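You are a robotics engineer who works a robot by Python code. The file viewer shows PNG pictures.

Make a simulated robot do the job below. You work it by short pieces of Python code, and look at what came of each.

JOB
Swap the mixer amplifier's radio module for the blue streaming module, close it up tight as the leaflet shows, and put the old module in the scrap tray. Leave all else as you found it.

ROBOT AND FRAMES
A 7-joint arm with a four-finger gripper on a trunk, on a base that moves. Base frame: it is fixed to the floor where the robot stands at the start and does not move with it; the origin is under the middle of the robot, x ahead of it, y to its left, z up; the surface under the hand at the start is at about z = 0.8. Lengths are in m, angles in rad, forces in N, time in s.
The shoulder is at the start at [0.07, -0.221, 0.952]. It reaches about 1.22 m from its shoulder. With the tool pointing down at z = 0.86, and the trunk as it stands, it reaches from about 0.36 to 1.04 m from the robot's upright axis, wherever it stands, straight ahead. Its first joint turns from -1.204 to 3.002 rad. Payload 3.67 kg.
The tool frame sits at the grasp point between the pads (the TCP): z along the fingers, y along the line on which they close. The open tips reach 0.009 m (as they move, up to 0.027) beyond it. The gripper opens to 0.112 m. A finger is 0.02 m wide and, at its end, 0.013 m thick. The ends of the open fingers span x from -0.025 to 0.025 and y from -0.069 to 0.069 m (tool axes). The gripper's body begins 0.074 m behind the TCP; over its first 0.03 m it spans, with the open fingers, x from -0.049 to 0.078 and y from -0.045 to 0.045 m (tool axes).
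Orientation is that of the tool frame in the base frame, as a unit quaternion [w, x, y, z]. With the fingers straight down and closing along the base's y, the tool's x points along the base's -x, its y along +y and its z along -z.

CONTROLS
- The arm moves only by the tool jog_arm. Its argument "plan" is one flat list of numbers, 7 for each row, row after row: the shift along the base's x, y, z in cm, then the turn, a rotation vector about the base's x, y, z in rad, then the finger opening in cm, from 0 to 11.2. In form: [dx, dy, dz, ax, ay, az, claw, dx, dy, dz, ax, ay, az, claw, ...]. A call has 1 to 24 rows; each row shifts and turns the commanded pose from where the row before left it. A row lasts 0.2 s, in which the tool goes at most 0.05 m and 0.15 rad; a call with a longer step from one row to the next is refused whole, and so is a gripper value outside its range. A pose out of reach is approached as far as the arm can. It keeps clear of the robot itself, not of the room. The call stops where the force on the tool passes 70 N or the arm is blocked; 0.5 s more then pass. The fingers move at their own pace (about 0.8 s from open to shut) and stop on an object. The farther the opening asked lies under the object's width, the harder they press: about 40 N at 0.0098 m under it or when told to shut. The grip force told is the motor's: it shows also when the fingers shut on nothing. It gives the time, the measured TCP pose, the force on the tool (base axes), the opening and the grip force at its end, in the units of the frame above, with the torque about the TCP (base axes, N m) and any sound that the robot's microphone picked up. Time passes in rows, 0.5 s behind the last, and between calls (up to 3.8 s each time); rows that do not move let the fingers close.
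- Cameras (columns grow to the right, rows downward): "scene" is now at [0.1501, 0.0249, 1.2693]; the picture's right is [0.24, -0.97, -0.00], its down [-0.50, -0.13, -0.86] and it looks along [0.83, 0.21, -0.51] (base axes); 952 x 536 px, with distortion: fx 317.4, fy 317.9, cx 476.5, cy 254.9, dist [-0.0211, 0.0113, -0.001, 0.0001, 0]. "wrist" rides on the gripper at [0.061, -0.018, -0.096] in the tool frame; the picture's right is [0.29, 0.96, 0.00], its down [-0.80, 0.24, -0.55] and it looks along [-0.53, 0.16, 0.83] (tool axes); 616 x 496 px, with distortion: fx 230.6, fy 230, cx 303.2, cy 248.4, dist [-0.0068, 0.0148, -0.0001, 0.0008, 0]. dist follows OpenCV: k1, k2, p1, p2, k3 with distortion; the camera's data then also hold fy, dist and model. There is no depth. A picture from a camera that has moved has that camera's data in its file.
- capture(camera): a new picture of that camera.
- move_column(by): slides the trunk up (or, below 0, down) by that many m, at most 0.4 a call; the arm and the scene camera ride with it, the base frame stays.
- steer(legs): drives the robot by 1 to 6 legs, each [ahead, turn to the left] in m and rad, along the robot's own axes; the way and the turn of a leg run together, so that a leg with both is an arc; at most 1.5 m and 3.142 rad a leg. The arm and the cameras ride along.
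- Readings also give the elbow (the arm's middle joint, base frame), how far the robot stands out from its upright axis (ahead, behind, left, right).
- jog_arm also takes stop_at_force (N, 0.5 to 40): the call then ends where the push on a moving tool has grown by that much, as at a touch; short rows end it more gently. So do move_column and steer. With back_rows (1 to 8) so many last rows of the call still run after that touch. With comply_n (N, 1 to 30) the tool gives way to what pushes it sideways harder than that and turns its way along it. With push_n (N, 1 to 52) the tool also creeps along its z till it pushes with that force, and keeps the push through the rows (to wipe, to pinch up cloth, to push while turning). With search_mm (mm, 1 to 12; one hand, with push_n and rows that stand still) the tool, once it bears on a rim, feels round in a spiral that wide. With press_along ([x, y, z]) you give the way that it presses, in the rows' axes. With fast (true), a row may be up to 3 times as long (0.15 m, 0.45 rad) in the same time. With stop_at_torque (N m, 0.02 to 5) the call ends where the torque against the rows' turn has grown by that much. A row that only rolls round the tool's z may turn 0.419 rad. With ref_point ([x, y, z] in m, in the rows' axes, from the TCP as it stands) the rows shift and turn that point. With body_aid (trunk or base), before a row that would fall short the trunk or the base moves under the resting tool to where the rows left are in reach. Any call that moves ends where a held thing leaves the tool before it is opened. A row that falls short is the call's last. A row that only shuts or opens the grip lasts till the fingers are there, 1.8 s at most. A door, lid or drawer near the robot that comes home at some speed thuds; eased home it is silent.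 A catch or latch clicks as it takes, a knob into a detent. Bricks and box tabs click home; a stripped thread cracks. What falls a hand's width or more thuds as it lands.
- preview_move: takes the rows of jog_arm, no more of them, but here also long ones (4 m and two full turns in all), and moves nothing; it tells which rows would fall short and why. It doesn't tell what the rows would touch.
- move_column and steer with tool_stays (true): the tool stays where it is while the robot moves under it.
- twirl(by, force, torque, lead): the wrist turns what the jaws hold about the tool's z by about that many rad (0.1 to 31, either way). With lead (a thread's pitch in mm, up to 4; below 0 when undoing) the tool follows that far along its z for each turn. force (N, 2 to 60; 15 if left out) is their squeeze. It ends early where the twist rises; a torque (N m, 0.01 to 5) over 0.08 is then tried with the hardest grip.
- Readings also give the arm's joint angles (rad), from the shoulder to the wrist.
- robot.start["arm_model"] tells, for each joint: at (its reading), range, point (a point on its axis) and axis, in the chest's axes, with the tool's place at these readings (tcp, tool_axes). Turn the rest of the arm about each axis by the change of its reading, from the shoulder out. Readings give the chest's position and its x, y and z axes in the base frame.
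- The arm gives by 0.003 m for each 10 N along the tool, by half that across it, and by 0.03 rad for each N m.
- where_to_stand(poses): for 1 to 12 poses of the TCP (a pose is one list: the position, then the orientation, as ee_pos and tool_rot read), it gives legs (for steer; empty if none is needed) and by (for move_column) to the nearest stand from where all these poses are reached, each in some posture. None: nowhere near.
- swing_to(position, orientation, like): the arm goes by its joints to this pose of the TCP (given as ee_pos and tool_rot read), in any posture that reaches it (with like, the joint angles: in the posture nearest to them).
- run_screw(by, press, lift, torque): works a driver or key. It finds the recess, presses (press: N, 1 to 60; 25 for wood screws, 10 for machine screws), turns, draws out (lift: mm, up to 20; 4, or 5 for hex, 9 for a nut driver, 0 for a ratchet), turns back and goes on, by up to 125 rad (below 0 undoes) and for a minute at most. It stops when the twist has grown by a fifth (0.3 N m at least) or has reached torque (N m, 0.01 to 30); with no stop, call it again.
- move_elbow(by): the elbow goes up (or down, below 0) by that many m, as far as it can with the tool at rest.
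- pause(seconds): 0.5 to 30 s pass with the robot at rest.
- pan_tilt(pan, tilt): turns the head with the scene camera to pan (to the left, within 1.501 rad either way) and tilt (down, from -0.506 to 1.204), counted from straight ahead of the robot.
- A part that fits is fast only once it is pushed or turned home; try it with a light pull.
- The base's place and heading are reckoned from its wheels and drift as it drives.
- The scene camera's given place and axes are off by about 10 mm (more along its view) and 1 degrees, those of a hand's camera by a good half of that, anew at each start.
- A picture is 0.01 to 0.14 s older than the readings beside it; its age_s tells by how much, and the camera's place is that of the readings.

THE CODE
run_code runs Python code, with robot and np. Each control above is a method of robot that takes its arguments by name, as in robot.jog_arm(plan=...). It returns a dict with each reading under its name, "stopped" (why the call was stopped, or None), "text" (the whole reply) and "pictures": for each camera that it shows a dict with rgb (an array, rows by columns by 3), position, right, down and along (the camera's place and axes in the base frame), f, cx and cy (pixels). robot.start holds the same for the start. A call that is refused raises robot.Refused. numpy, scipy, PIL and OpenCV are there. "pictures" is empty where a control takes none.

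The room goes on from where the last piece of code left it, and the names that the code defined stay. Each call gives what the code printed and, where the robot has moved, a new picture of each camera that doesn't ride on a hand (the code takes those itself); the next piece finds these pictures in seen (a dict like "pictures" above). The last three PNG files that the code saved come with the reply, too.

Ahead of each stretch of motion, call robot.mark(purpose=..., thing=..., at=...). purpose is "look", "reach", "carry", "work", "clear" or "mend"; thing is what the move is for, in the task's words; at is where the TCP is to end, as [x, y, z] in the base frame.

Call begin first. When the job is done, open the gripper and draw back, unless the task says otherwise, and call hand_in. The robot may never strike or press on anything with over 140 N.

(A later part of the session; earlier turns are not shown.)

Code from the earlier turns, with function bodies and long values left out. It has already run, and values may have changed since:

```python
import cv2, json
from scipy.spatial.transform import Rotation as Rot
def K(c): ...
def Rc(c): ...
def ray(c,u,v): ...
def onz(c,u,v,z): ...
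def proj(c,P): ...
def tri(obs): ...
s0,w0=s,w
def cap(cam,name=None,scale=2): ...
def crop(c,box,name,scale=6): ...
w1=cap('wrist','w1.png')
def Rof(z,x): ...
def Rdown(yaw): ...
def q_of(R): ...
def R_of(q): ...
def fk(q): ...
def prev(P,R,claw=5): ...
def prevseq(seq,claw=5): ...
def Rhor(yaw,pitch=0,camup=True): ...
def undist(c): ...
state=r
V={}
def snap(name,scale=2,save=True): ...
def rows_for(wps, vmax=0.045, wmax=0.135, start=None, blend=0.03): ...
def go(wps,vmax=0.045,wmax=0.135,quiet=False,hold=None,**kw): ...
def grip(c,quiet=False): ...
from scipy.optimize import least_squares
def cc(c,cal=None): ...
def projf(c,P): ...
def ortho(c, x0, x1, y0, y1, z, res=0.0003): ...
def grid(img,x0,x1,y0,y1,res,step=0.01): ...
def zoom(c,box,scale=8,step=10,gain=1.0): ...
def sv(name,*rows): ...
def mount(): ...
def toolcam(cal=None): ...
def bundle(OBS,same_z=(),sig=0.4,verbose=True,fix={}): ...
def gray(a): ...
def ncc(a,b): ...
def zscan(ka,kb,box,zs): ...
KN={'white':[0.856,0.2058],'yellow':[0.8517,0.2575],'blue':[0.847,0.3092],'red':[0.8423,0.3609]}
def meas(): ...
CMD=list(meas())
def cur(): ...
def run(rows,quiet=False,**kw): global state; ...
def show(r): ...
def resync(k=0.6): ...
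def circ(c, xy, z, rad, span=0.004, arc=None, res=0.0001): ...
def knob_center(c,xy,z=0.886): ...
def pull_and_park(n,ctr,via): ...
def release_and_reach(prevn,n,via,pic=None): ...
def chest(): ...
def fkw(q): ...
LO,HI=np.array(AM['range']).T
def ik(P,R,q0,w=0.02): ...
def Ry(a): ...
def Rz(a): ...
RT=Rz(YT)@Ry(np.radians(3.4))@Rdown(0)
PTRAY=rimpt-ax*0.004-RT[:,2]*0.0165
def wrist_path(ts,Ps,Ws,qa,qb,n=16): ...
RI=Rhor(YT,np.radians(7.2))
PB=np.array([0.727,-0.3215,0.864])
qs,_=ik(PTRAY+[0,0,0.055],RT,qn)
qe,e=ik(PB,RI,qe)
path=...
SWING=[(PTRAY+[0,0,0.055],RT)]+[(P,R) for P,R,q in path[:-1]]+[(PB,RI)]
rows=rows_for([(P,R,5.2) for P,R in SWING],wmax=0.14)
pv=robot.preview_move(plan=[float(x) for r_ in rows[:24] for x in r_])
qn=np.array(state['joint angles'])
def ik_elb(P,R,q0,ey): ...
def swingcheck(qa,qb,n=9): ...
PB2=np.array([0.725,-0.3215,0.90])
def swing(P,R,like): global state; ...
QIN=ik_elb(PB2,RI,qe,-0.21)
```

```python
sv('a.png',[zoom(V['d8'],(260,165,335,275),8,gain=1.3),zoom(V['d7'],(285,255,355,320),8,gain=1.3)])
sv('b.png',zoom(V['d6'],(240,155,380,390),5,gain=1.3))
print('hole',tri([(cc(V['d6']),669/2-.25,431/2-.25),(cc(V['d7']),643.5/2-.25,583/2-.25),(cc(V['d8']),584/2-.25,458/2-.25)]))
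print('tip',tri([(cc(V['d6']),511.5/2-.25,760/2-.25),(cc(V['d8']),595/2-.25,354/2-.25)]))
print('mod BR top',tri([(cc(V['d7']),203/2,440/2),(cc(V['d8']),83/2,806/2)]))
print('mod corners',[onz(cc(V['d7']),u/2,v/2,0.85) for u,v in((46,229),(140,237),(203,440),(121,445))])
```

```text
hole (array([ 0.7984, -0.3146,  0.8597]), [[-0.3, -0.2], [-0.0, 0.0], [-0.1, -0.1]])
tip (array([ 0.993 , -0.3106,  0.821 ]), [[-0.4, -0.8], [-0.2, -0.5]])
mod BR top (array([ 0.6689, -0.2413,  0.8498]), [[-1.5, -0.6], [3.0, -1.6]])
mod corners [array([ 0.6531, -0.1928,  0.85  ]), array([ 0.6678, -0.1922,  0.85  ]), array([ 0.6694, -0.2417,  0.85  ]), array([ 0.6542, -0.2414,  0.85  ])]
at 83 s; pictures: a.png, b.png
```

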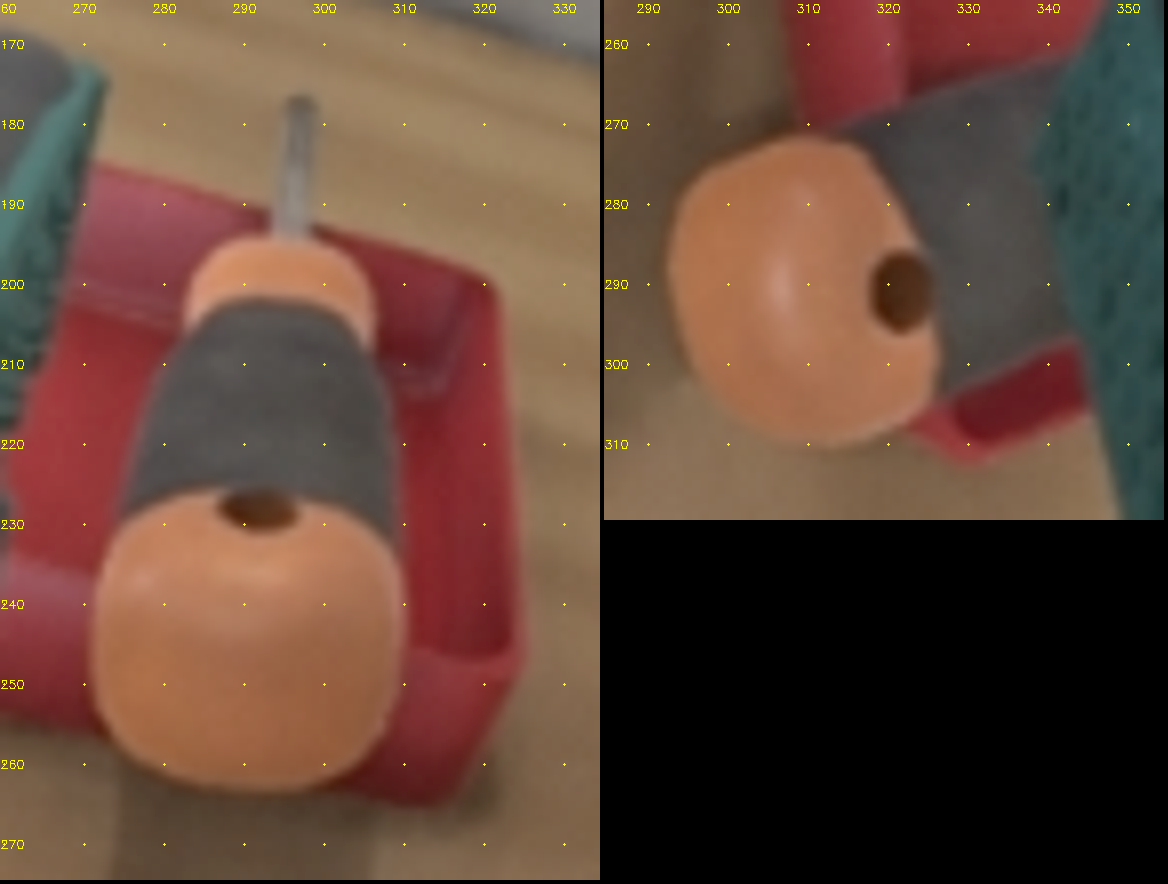

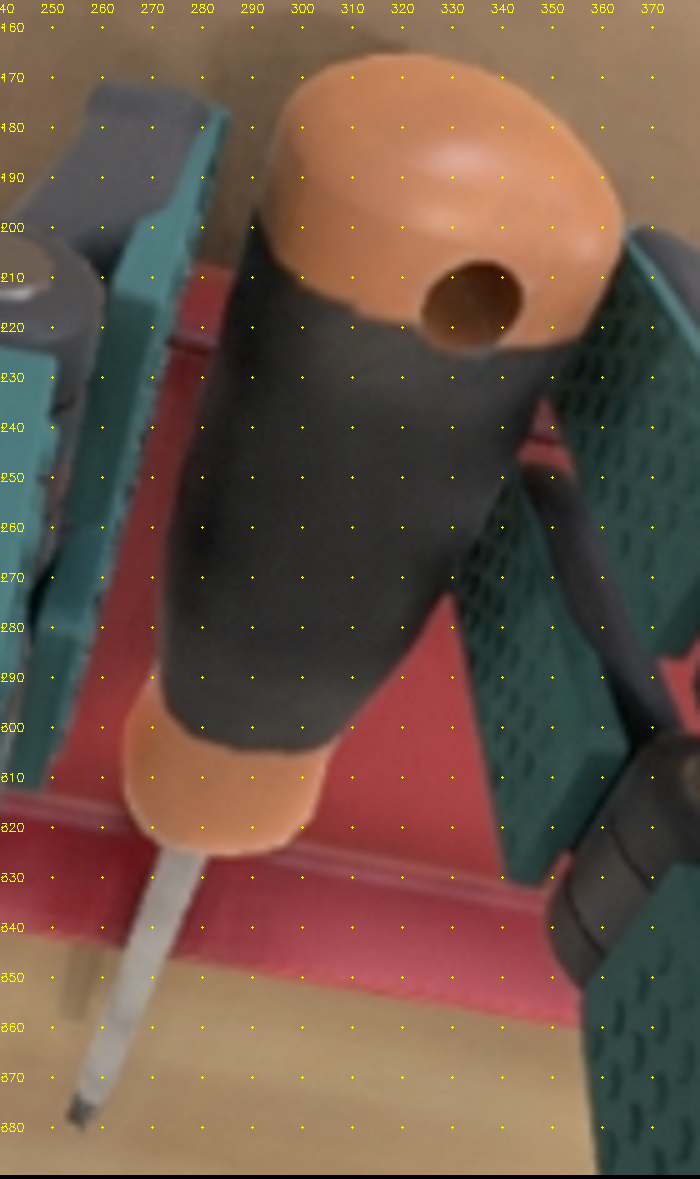

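```python
print('holder right end',onz(cc(V['d7']),274/2,494/2,0.812),onz(cc(V['d7']),150/2,513/2,0.812))
RI=Rhor(0.036,np.radians(6.7)); PIN=np.array([0.795,-0.3176,0.8453]); axI=RI[:,2]
robot.mark(purpose='reach',thing='screwdriver, from behind',at=list(PIN))
go([(PIN-axI*0.055+[0,0,0.018],RI,4.8)],vmax=0.025); resync()
go([(PIN-axI*0.042,RI,4.8)],vmax=0.012,stop_at_force=4); resync()
c=snap('d9')
def intool(c):
    d=toolcam(); d['rgb']=c['rgb']; return d
def overlay(c,pts,box,scale=6,gain=1.3):
    a=zoom(c,box,scale,20,gain)
    for u,v in pts: cv2.drawMarker(a,(int((u-box[0]+0.5)*scale),int((v-box[1]+0.5)*scale)),(0,255,0),cv2.MARKER_CROSS,8,1)
    return a
tc=toolcam()
sv('a.png',overlay(c,projf(tc,np.array([[0,0,z] for z in (0.029,0.14,0.18,0.23)]+[[0.016*np.cos(t),0.016*np.sin(t),0.042] for t in np.linspace(0,6.28,13)])),(260,130,390,260),8))
```

```text
holder right end [ 0.678  -0.2611  0.812 ] [ 0.6458 -0.2618  0.812 ]
pos [0.739, -0.3205, 0.869] q [-0.011, 0.748, 0.013, 0.664] F [0.4, 0.2, 0.1] T [0.02, -0.02, 0.01] open 0.0477 grip 0.0 J [1.824, 0.658, -0.36, 1.861, 2.395, -1.649, 0.086] elb [0.5834, -0.2583, 1.3671] t 84.1
  > stops so far: 1
pos [0.7538, -0.3187, 0.8495] q [-0.011, 0.748, 0.013, 0.664] F [0.8, 0.0, 0.6] T [-0.01, -0.01, -0.01] open 0.0477 grip 0.1 J [1.782, 0.661, -0.312, 1.812, 2.409, -1.627, 0.084] elb [0.5916, -0.2596, 1.3521] t 85.6
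  > stops so far: 1
at 86 s; pictures: scene, d9.png, a.png
```

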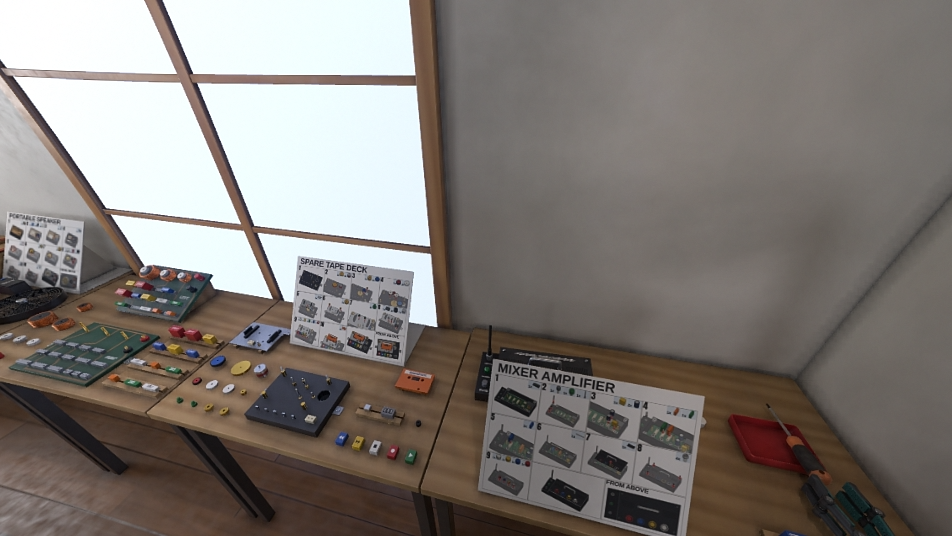

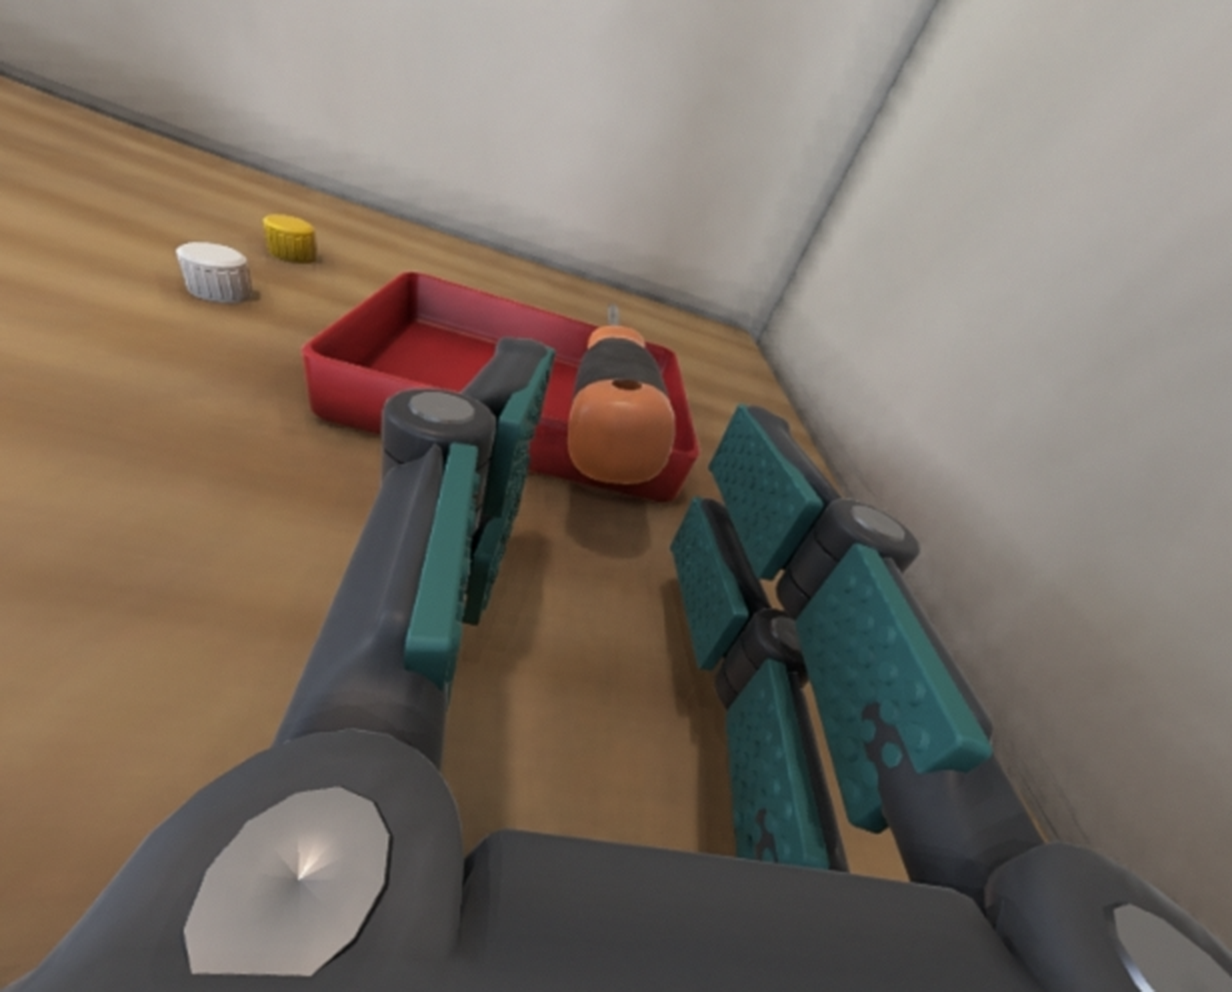

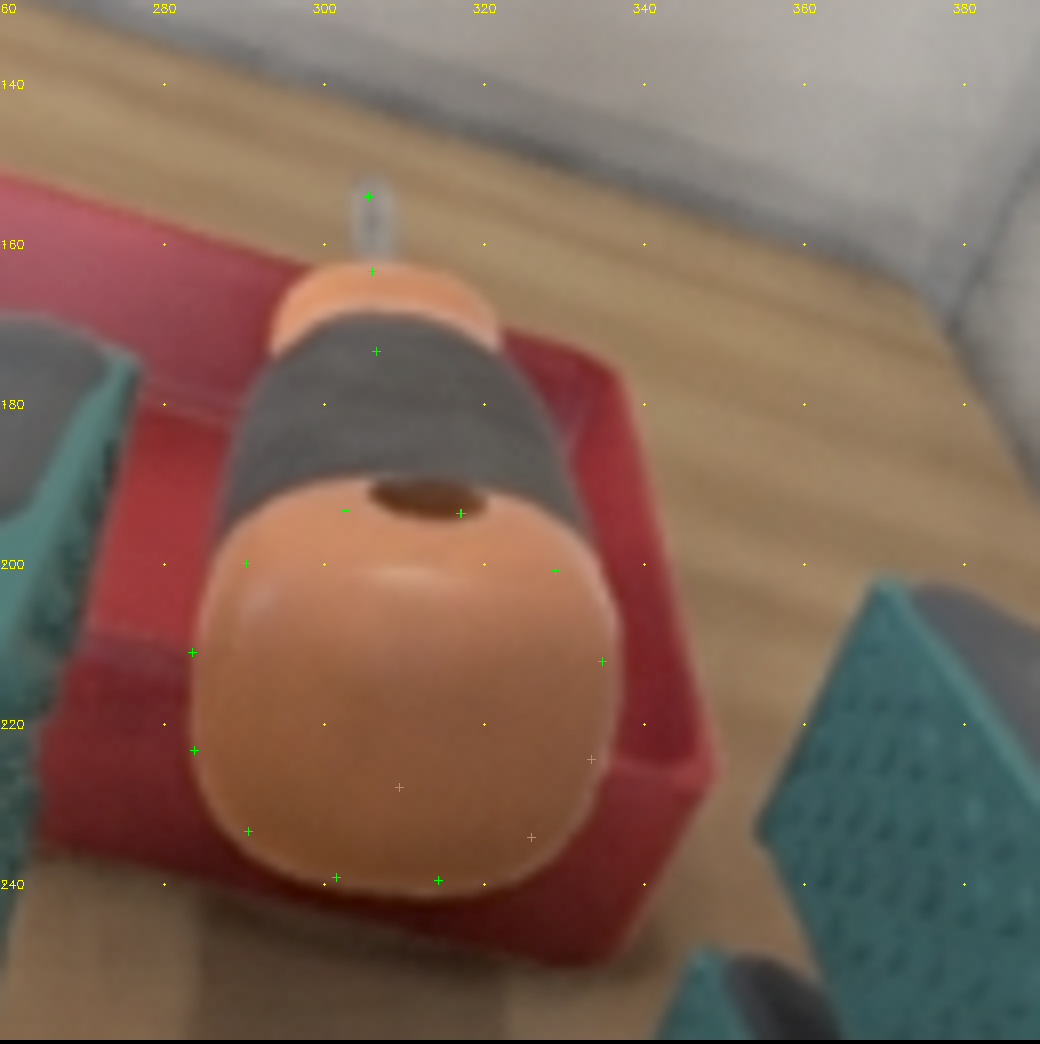

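```python
PIN=PIN+[0,-0.0003,0.0003]
r=go([(PIN,RI,4.6)],vmax=0.012,stop_at_force=4)
c=snap('d10',save=False)
if not r['stopped']:
    r=grip(0); DRV_IN=meas()
c=snap('d11')
tc=toolcam()
axpts=projf(tc,np.array([[0,0,z] for z in (0.09,0.14,0.188)]))
sv('a.png',[overlay(V['d10'],axpts,(260,140,370,290),6),overlay(c,axpts,(260,140,370,290),6)])
```

```text
pos [0.7943, -0.3198, 0.8467] q [-0.012, 0.748, 0.014, 0.664] F [0.9, -0.3, 0.4] T [0.0, 0.01, -0.01] open 0.0465 grip 0.0 J [1.773, 0.634, -0.283, 1.747, 2.44, -1.564, 0.115] elb [0.5971, -0.2457, 1.3467] t 87.6
  > stops so far: 1
pos [0.7949, -0.3184, 0.8461] q [-0.012, 0.748, 0.012, 0.663] F [0.4, 0.0, -1.3] T [0.0, -0.03, -0.03] open 0.0316 grip 39.1 J [1.775, 0.632, -0.283, 1.747, 2.44, -1.564, 0.117] elb [0.5963, -0.2461, 1.3474] t 88.4
  > mean force: [0.38, 0.02, -0.15]
  > stops so far: 1
at 88 s; pictures: scene, d11.png, a.png
```

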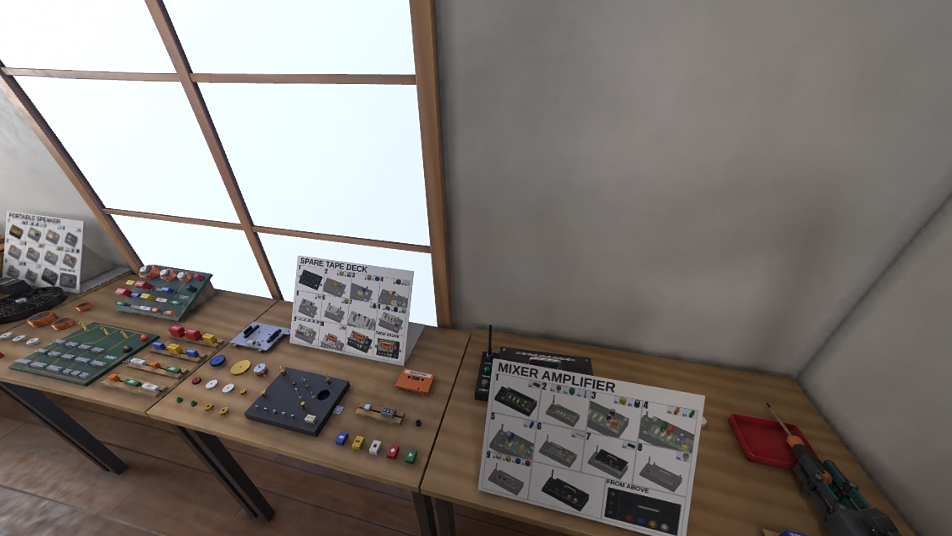

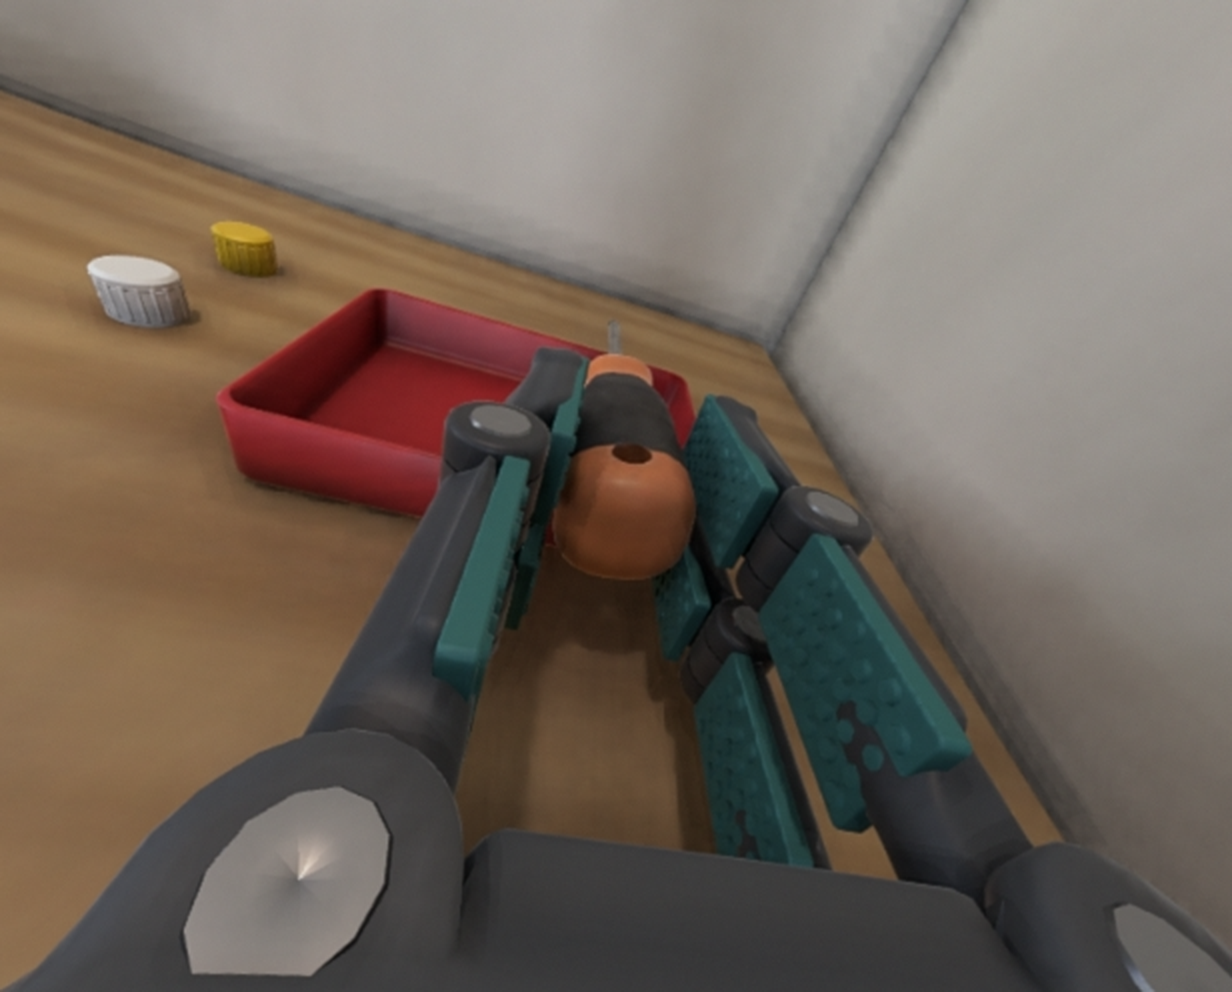

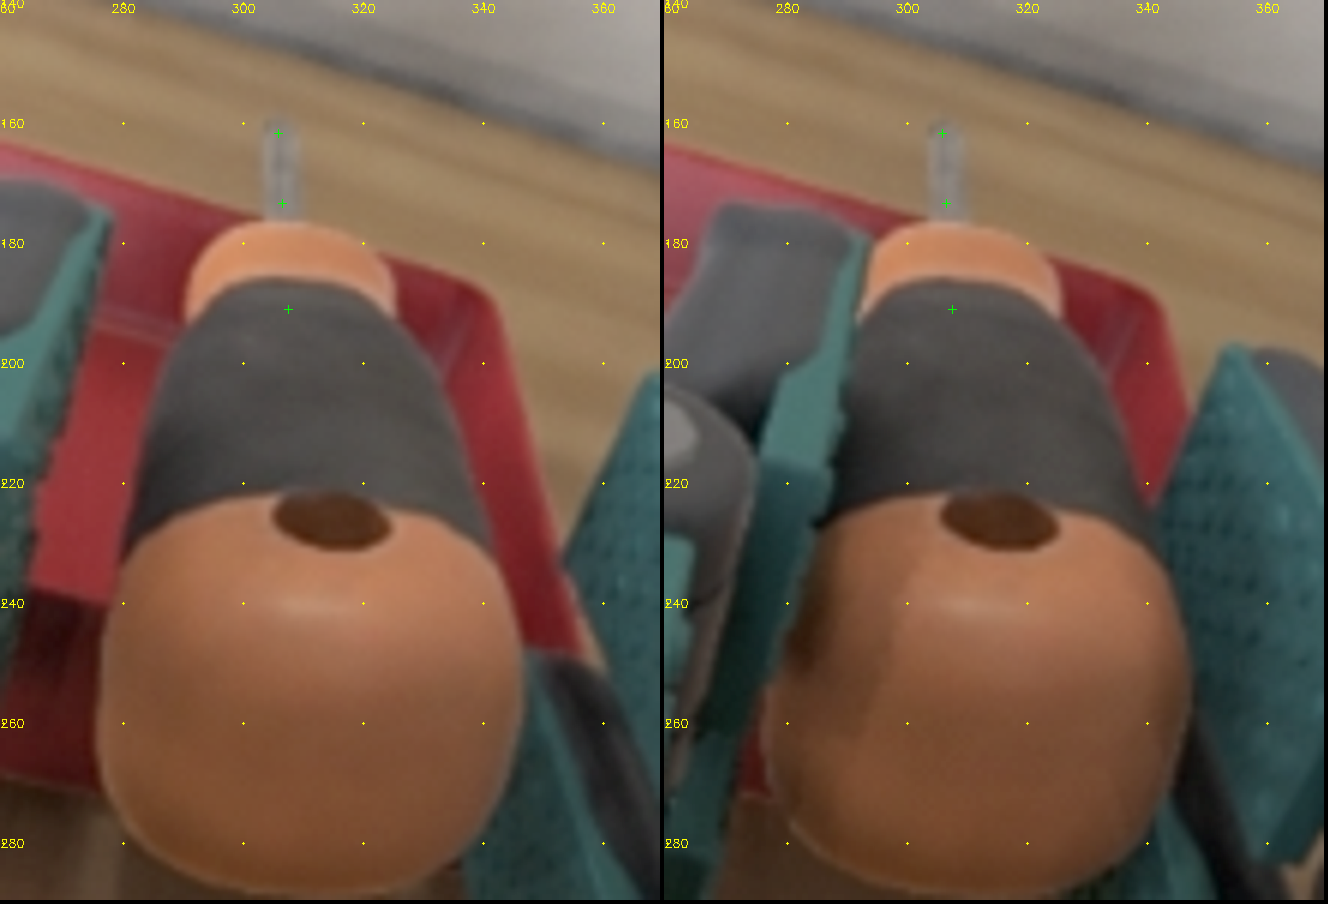

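```python
print('back edge',[onz(cc(V['k2']),u/2,v/2,0.801) for u,v in((97,0),(255,625))],[onz(cc(V['d2']),u/2,v/2,0.801) for u,v in((0,697),(740,741))])
LT=0.189
def swingcheck(qa,qb,n=11):
    for t in np.linspace(0,1,n):
        p,R,pts=fkw(qa+(qb-qa)*t);print(round(t,2),'tip',(p+R[:,2]*LT).round(3),'tcp',p.round(3),'cam',(p+R@[0.09,-0.02,-0.1]).round(2),'wrist',pts[5].round(3),'elb',pts[3].round(2))
qn=np.array(state['joint angles'])
PL=PIN+[-0.005,0.01,0.10]; ql,_=ik(PL,RI,qn); print(ql.round(2))
PS=np.array([0.85,0.16,1.13])
for yaw in (np.pi,np.pi*0.75):
  for q0 in ([2.3,0.15,-0.2,1.7,2.8,0.8,0],[2.3,0.3,0.3,1.7,2.4,0.8,0]):
    q,e=ik(PS,Rdown(yaw),q0);print(yaw,q.round(2),e)
q,e=ik(PS,Rdown(np.pi),[2.3,0.3,0.3,1.7,2.4,0.8,0]);swingcheck(ql,q)
q,e=ik(PS,Rdown(0.3),[2.3,0.1,0.1,1.7,0,-0.8,0]);print(q.round(2));swingcheck(ql,q)
```

```text
back edge [array([1.1001, 0.1577, 0.801 ]), array([1.0913, 0.5478, 0.801 ])] [array([ 1.1246, -0.3775,  0.801 ]), array([1.1074, 0.0848, 0.801 ])]
[ 2.    0.58 -0.42  1.92  2.42 -1.56  0.13]
3.141592653589793 [2.49 0.06 0.23 1.81 2.86 0.72 0.37] 9.727696010736565e-05
3.141592653589793 [2.47 0.15 0.31 1.81 2.69 0.76 0.51] 0.00013687523923273535
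2.356194490192345 [2.49 0.06 0.23 1.81 2.86 0.72 1.15] 0.0002580688114121642
2.356194490192345 [2.49 0.06 0.23 1.81 2.86 0.72 1.15] 0.000278480122487328
0.0 tip [ 0.978 -0.301  0.924] tcp [ 0.79  -0.308  0.946] cam [ 0.7  -0.29  1.05] wrist [ 0.57  -0.316  0.971] elb [ 0.59 -0.23  1.44]
0.1 tip [ 1.023 -0.258  0.893] tcp [ 0.84  -0.268  0.939] cam [ 0.76 -0.26  1.05] wrist [ 0.625 -0.28   0.994] elb [ 0.59 -0.21  1.47]
0.2 tip [ 1.055 -0.21   0.868] tcp [ 0.881 -0.224  0.939] cam [ 0.82 -0.22  1.06] wrist [ 0.676 -0.24   1.021] elb [ 0.6  -0.19  1.49]
0.3 tip [ 1.075 -0.157  0.85 ] tcp [ 0.912 -0.175  0.944] cam [ 0.87 -0.18  1.07] wrist [ 0.721 -0.197  1.054] elb [ 0.6  -0.16  1.52]
0.4 tip [ 1.081 -0.101  0.839] tcp [ 0.933 -0.124  0.955] cam [ 0.91 -0.13  1.09] wrist [ 0.761 -0.152  1.091] elb [ 0.59 -0.14  1.54]
0.5 tip [ 1.073 -0.045  0.836] tcp [ 0.944 -0.072  0.971] cam [ 0.94 -0.08  1.11] wrist [ 0.793 -0.104  1.131] elb [ 0.59 -0.12  1.57]
0.6 tip [1.051 0.008 0.84 ] tcp [ 0.944 -0.02   0.993] cam [ 0.96 -0.03  1.13] wrist [ 0.819 -0.054  1.173] elb [ 0.58 -0.1   1.59]
0.7 tip [1.016 0.058 0.852] tcp [0.934 0.03  1.021] cam [0.97 0.03 1.15] wrist [ 0.838 -0.002  1.218] elb [ 0.57 -0.07  1.61]
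0.8 tip [0.969 0.1   0.873] tcp [0.914 0.078 1.052] cam [0.97 0.08 1.18] wrist [0.85  0.052 1.263] elb [ 0.56 -0.05  1.64]
0.9 tip [0.913 0.135 0.903] tcp [0.886 0.121 1.089] cam [0.96 0.13 1.2 ] wrist [0.853 0.106 1.308] elb [ 0.55 -0.02  1.66]
1.0 tip [0.85  0.16  0.941] tcp [0.85 0.16 1.13] cam [0.94 0.18 1.23] wrist [0.85  0.16  1.351] elb [0.53 0.   1.68]
[ 2.51 -0.02  0.15  1.81 -0.11 -0.7  -0.07]
0.0 tip [ 0.978 -0.301  0.924] tcp [ 0.79  -0.308  0.946] cam [ 0.7  -0.29  1.05] wrist [ 0.57  -0.316  0.971] elb [ 0.59 -0.23  1.44]
0.1 tip [ 1.008 -0.14   0.941] tcp [ 0.833 -0.205  0.967] cam [ 0.74 -0.22  1.07] wrist [ 0.627 -0.282  0.999] elb [ 0.6  -0.2   1.47]
0.2 tip [0.996 0.007 0.958] tcp [ 0.85  -0.109  0.991] cam [ 0.77 -0.14  1.1 ] wrist [ 0.679 -0.244  1.031] elb [ 0.6  -0.17  1.5 ]
0.3 tip [0.951 0.126 0.968] tcp [ 0.847 -0.025  1.014] cam [ 0.78 -0.07  1.12] wrist [ 0.725 -0.202  1.067] elb [ 0.6  -0.14  1.53]
0.4 tip [0.887 0.209 0.967] tcp [0.831 0.041 1.031] cam [ 0.77 -0.01  1.14] wrist [ 0.764 -0.157  1.107] elb [ 0.6  -0.11  1.56]
0.5 tip [0.822 0.253 0.955] tcp [0.81  0.087 1.044] cam [0.76 0.04 1.16] wrist [ 0.797 -0.108  1.148] elb [ 0.59 -0.08  1.58]
0.6 tip [0.771 0.261 0.936] tcp [0.794 0.114 1.053] cam [0.74 0.07 1.17] wrist [ 0.822 -0.058  1.19 ] elb [ 0.59 -0.05  1.61]
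0.7 tip [0.746 0.242 0.918] tcp [0.789 0.128 1.063] cam [0.73 0.09 1.18] wrist [ 0.839 -0.005  1.233] elb [ 0.57 -0.01  1.63]
0.8 tip [0.753 0.209 0.909] tcp [0.798 0.135 1.077] cam [0.73 0.1  1.19] wrist [0.85  0.049 1.275] elb [0.56 0.02 1.66]
0.9 tip [0.79  0.177 0.915] tcp [0.819 0.144 1.099] cam [0.75 0.1  1.21] wrist [0.853 0.104 1.314] elb [0.54 0.05 1.68]
1.0 tip [0.85  0.16  0.941] tcp [0.85 0.16 1.13] cam [0.77 0.11 1.23] wrist [0.85  0.16  1.351] elb [0.52 0.09 1.69]
at 88 s; pictures: none, as the robot has not moved
```

```python
PL=np.array([0.765,-0.22,1.05]); RL=Rhor(0.1,np.radians(22)); ql,e=ik(PL,RL,qn); print(ql.round(2),e)
PS=np.array([0.86,0.15,1.15]); RS=Rdown(np.pi)
QS,e=ik(PS,RS,[2.3,0.35,0.4,1.7,2.4,0.8,0.3]);print(QS.round(2),e);swingcheck(ql,QS)
rows=rows_for([(PIN+[-0.003,0,0.05],RI,0),(PL,RL,0)])
print(robot.preview_move(plan=[float(x) for r_ in rows for x in r_])['text'])
```

```text
[ 2.29  0.31 -0.58  2.22  2.38 -1.31  0.24] 0.0001737627134150268
[2.45 0.25 0.39 1.78 2.54 0.85 0.6 ] 7.988920389062543e-05
0.0 tip [ 0.939 -0.203  0.979] tcp [ 0.765 -0.22   1.05 ] cam [ 0.7  -0.21  1.17] wrist [ 0.561 -0.24   1.133] elb [ 0.58 -0.11  1.6 ]
0.1 tip [ 0.962 -0.171  0.936] tcp [ 0.797 -0.19   1.027] cam [ 0.75 -0.18  1.16] wrist [ 0.605 -0.214  1.134] elb [ 0.57 -0.1   1.6 ]
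0.2 tip [ 0.977 -0.135  0.9  ] tcp [ 0.826 -0.157  1.011] cam [ 0.8  -0.15  1.14] wrist [ 0.648 -0.183  1.141] elb [ 0.57 -0.1   1.61]
0.3 tip [ 0.986 -0.097  0.874] tcp [ 0.849 -0.121  1.002] cam [ 0.84 -0.12  1.14] wrist [ 0.689 -0.148  1.153] elb [ 0.57 -0.09  1.61]
0.4 tip [ 0.988 -0.058  0.857] tcp [ 0.868 -0.082  1.001] cam [ 0.87 -0.08  1.14] wrist [ 0.727 -0.11   1.169] elb [ 0.56 -0.08  1.62]
0.5 tip [ 0.983 -0.019  0.85 ] tcp [ 0.881 -0.042  1.007] cam [ 0.9  -0.04  1.14] wrist [ 0.761 -0.07   1.191] elb [ 0.56 -0.08  1.63]
0.6 tip [0.971 0.021 0.852] tcp [ 0.888 -0.002  1.021] cam [0.92 0.   1.15] wrist [ 0.791 -0.027  1.218] elb [ 0.56 -0.07  1.64]
0.7 tip [0.952 0.058 0.865] tcp [0.89  0.039 1.042] cam [0.94 0.05 1.17] wrist [0.817 0.017 1.25 ] elb [ 0.55 -0.07  1.64]
0.8 tip [0.927 0.093 0.887] tcp [0.885 0.078 1.071] cam [0.95 0.09 1.19] wrist [0.837 0.061 1.287] elb [ 0.55 -0.06  1.65]
0.9 tip [0.896 0.124 0.92 ] tcp [0.875 0.116 1.107] cam [0.95 0.13 1.22] wrist [0.851 0.106 1.327] elb [ 0.54 -0.05  1.66]
1.0 tip [0.86  0.15  0.961] tcp [0.86 0.15 1.15] cam [0.95 0.17 1.25] wrist [0.86  0.15  1.371] elb [ 0.53 -0.05  1.67]
every row is in reach
at 88 s; pictures: scene
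```

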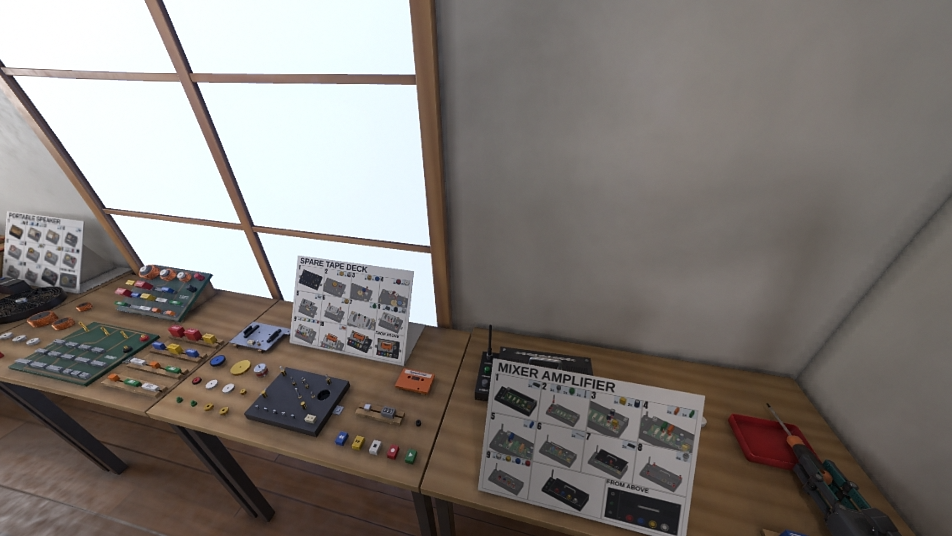

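```python
robot.mark(purpose='carry',thing='screwdriver to the front right screw',at=[0.849,0.162,1.067])
r=run(rows); 
assert not r['stopped'] and r['elbow'][1]>-0.3
c=snap('e0',save=False)
ql=np.array(state['joint angles']); print(ql)
zmin=min((fkw(ql+(QS-ql)*t)[0]+fkw(ql+(QS-ql)*t)[1][:,2]*LT)[2] for t in np.linspace(0,1,21)); print('tip zmin',zmin)
assert zmin>0.84
r=swing(PS,RS,QS); resync()
c=snap('e1'); se1=cap('scene')
```

```text
pos [0.7652, -0.2201, 1.0505] q [-0.028, 0.828, 0.04, 0.559] F [0.0, -0.8, -1.2] T [-0.01, 0.07, -0.02] open 0.0316 grip 39.7 J [2.302, 0.337, -0.562, 2.215, 2.379, -1.286, 0.208] elb [0.5663, -0.1241, 1.5993] t 90.4
  > stops so far: 1
[ 2.302  0.337 -0.562  2.215  2.379 -1.286  0.208]
tip zmin 0.8571972429055384
pos [0.8621, 0.1509, 1.1506] q [0.0, 1.0, -0.001, 0.0] F [0.1, 0.4, 0.1] T [-0.03, -0.01, -0.01] open 0.0316 grip 39.7 J [2.442, 0.257, 0.401, 1.778, 2.532, 0.853, 0.607] elb [0.5357, -0.0474, 1.6688] t 94.7
  > stops so far: 1
at 95 s; pictures: scene, e1.png
```

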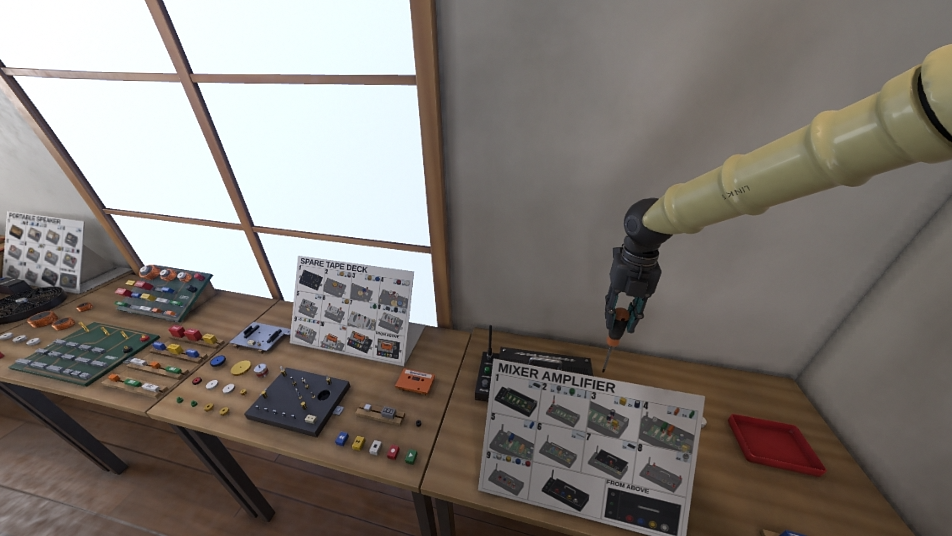

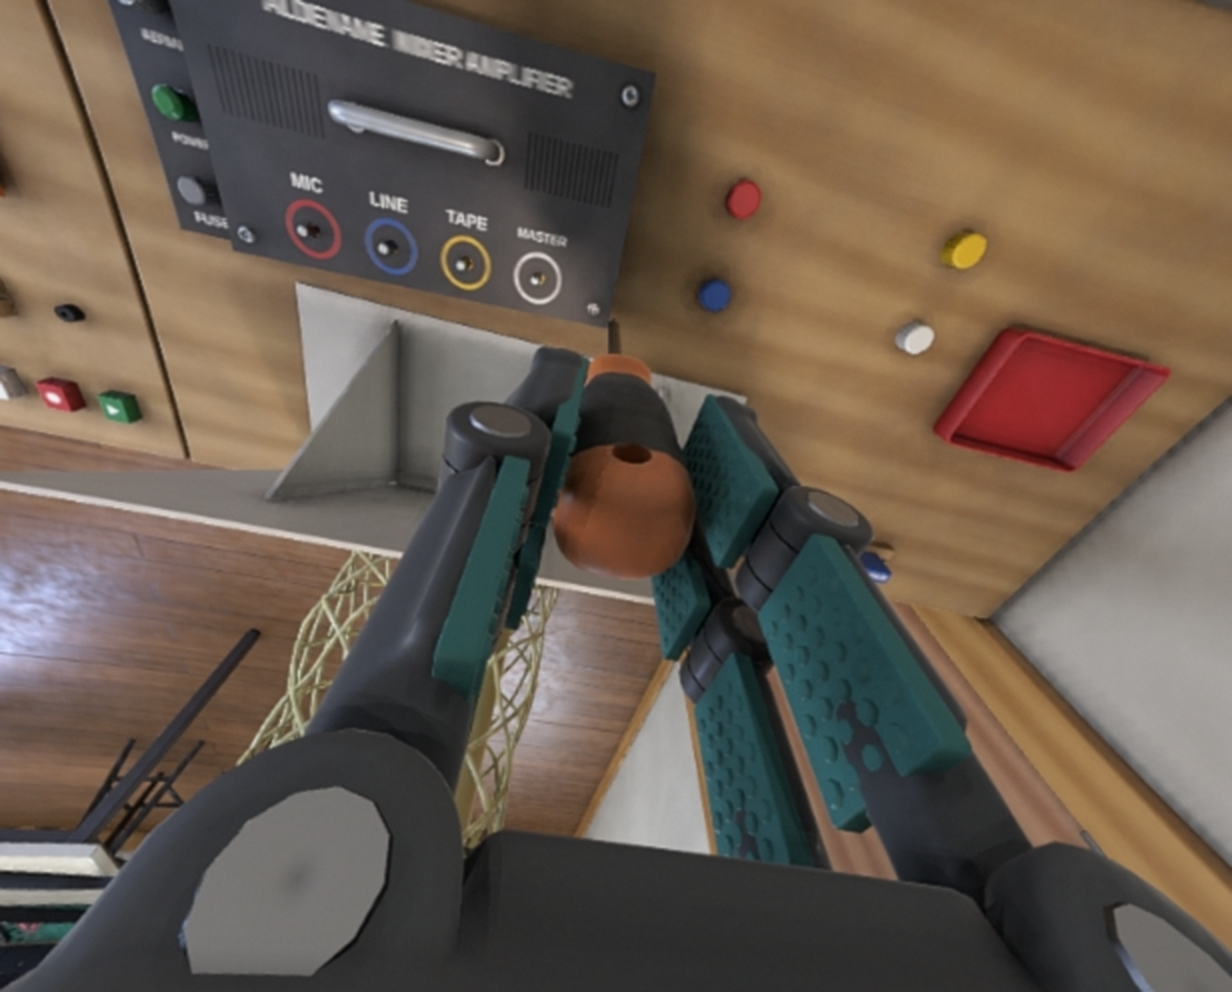

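```python
SC={'FR':np.array([0.8492,0.1617]),'BR':np.array([0.9715,0.1729]),'BL':np.array([0.9512,0.4152]),'FL':np.array([0.8274,0.4031])}
def blob(c,xy,z,span=0.007,res=0.0001):
    x0,x1,y0,y1=xy[0]-span-0.003,xy[0]+span+0.003,xy[1]-span-0.003,xy[1]+span+0.003
    return ortho(cc(c),x0,x1,y0,y1,z,res)
for k in ('k2','k3','k4','e1'):
    print(k,circ(V[k],SC['FR'],0.871,0.004), circ(V[k],SC['BR'],0.871,0.004) if k in('k2','e1') else '', circ(V[k],KN['white'],0.869,0.017) if k=='e1' else '')
print(circ(V['e1'],SC['FL'],0.871,0.004))
sv('a.png',grid(ortho(cc(V['e1']),0.81,1.0,0.13,0.44,0.870,0.00025),0.81,1.0,0.13,0.44,0.00025,0.01))
go([(list(SC['FR'])+[0.8715+LT+0.02],RS,0)],vmax=0.03); resync()
c=snap('e2',save=False)
def screwview(c,name,pts=()):
    tc=toolcam(); 
    P=[projf(tc,np.array([0,0,LT]))]+[projf(cc(c),np.array(p)) for p in pts]
    return overlay(c,P,(280,135,332,185),16,1.4)
sv('b.png',screwview(c,'',[list(SC['FR'])+[0.8715]]))
```

```text
k2 [0.849  0.1617] [0.9715 0.1731] 
k3 [0.8492 0.1611]  
k4 [0.8482 0.1613]  
e1 [0.8482 0.1609] [0.9705 0.1721] [0.8564 0.205 ]
[0.8264 0.4023]
pos [0.8471, 0.1598, 1.0806] q [0.0, 1.0, -0.001, 0.0] F [-0.5, 0.6, -0.7] T [-0.01, 0.02, 0.03] open 0.0316 grip 39.6 J [2.351, 0.257, 0.417, 1.82, 2.421, 0.757, 0.714] elb [0.5668, -0.0469, 1.6341] t 95.9
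  > stops so far: 1
at 96 s; pictures: scene, a.png, b.png
```

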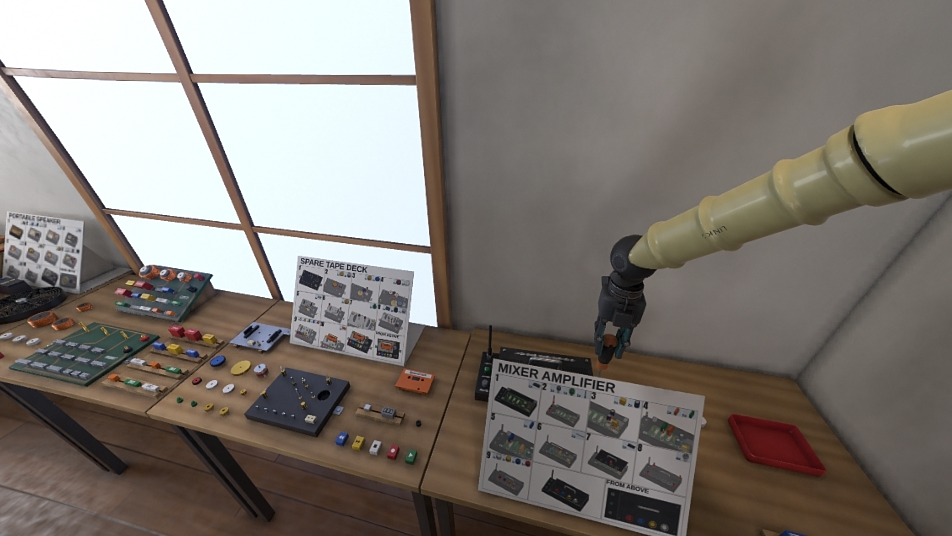

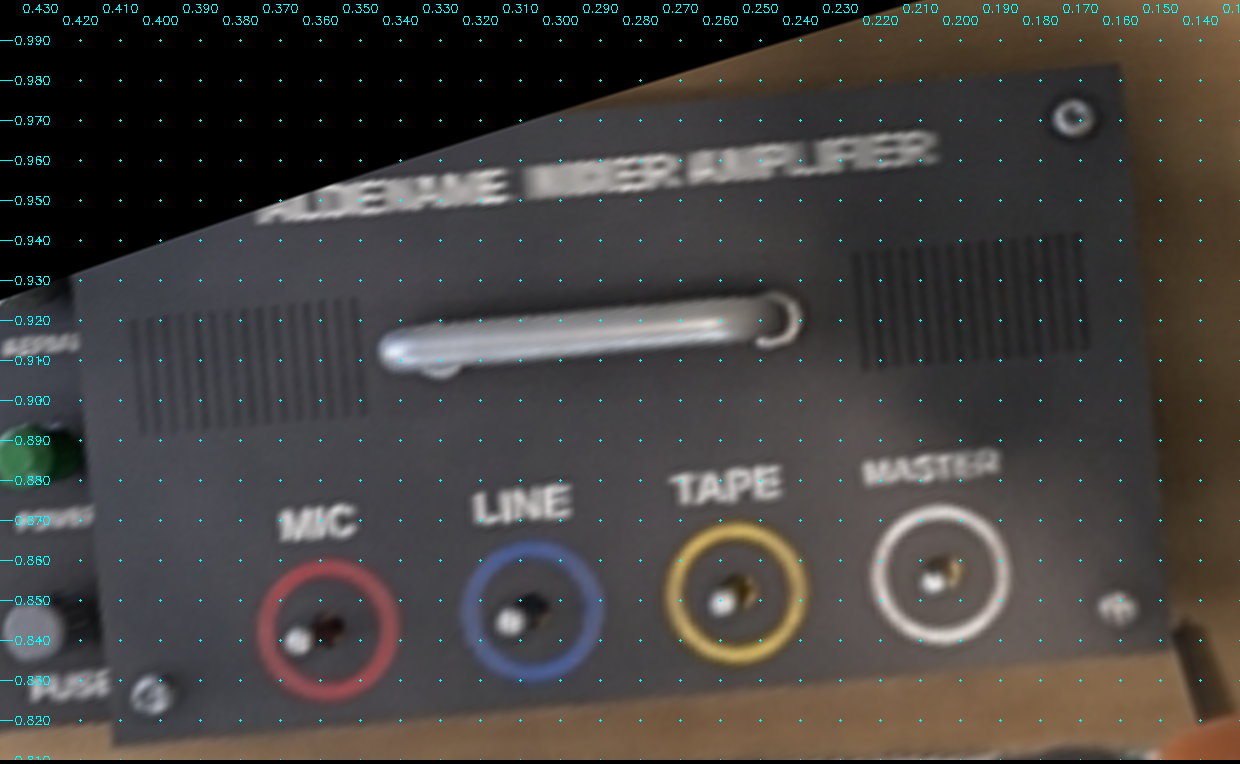

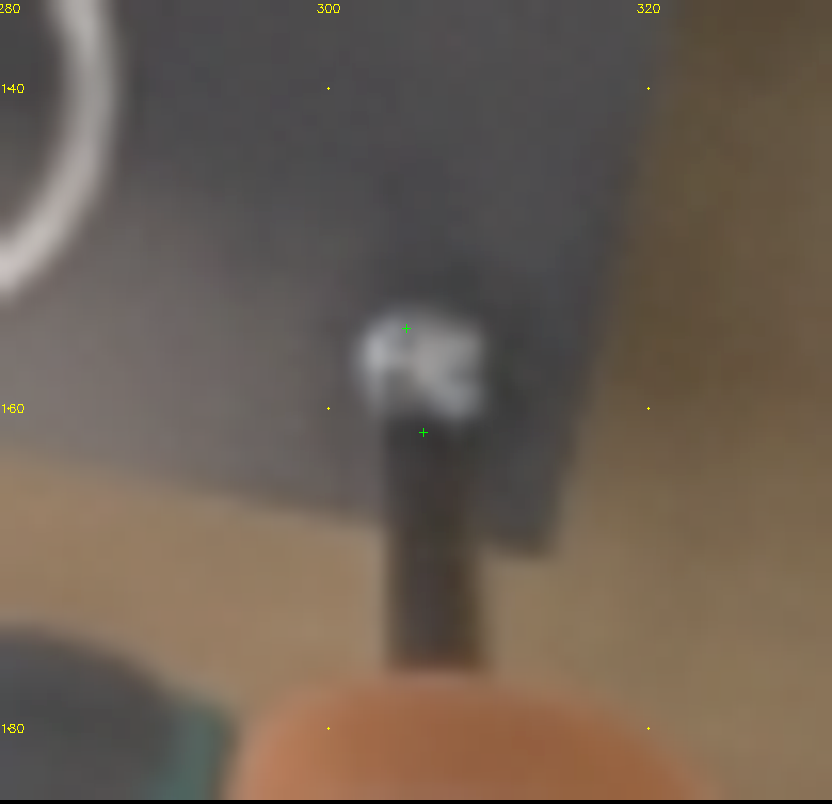

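```python
def toolpt(u,v,z): return onz(toolcam(),u,v,z)
print(toolpt(305.8,157.3,0.209),toolpt(306.2,160.5,LT))
run([[0,0,-0.7,0,0,0,0]]*2,True)
robot.mark(purpose='work',thing='front right lid screw',at=[0.849,0.162,1.062])
def screw(by,**kw):
    global state
    r=robot.run_screw(by=by,**kw); state=r; CMD[:]=list(meas()); show(r); return r
r=screw(-40,press=10,lift=4)
c=snap('e3'); sv('b.png',screwview(c,''))
```

```text
[ 0.0004 -0.0001  0.209 ] [ 0.0011 -0.      0.189 ]
pos [0.8467, 0.1601, 1.0669] q [0.004, -0.107, 0.994, -0.003] F [0.6, 0.0, -0.9] T [0.03, -0.02, 0.0] open 0.0316 grip 39.9 J [1.983, 0.634, 1.002, 1.827, 1.819, 1.194, -2.293] elb [0.5942, -0.2113, 1.4559] t 152.1
  > stops so far: 1
  > turned: -8.255
at 152 s; pictures: scene, e3.png, b.png
```

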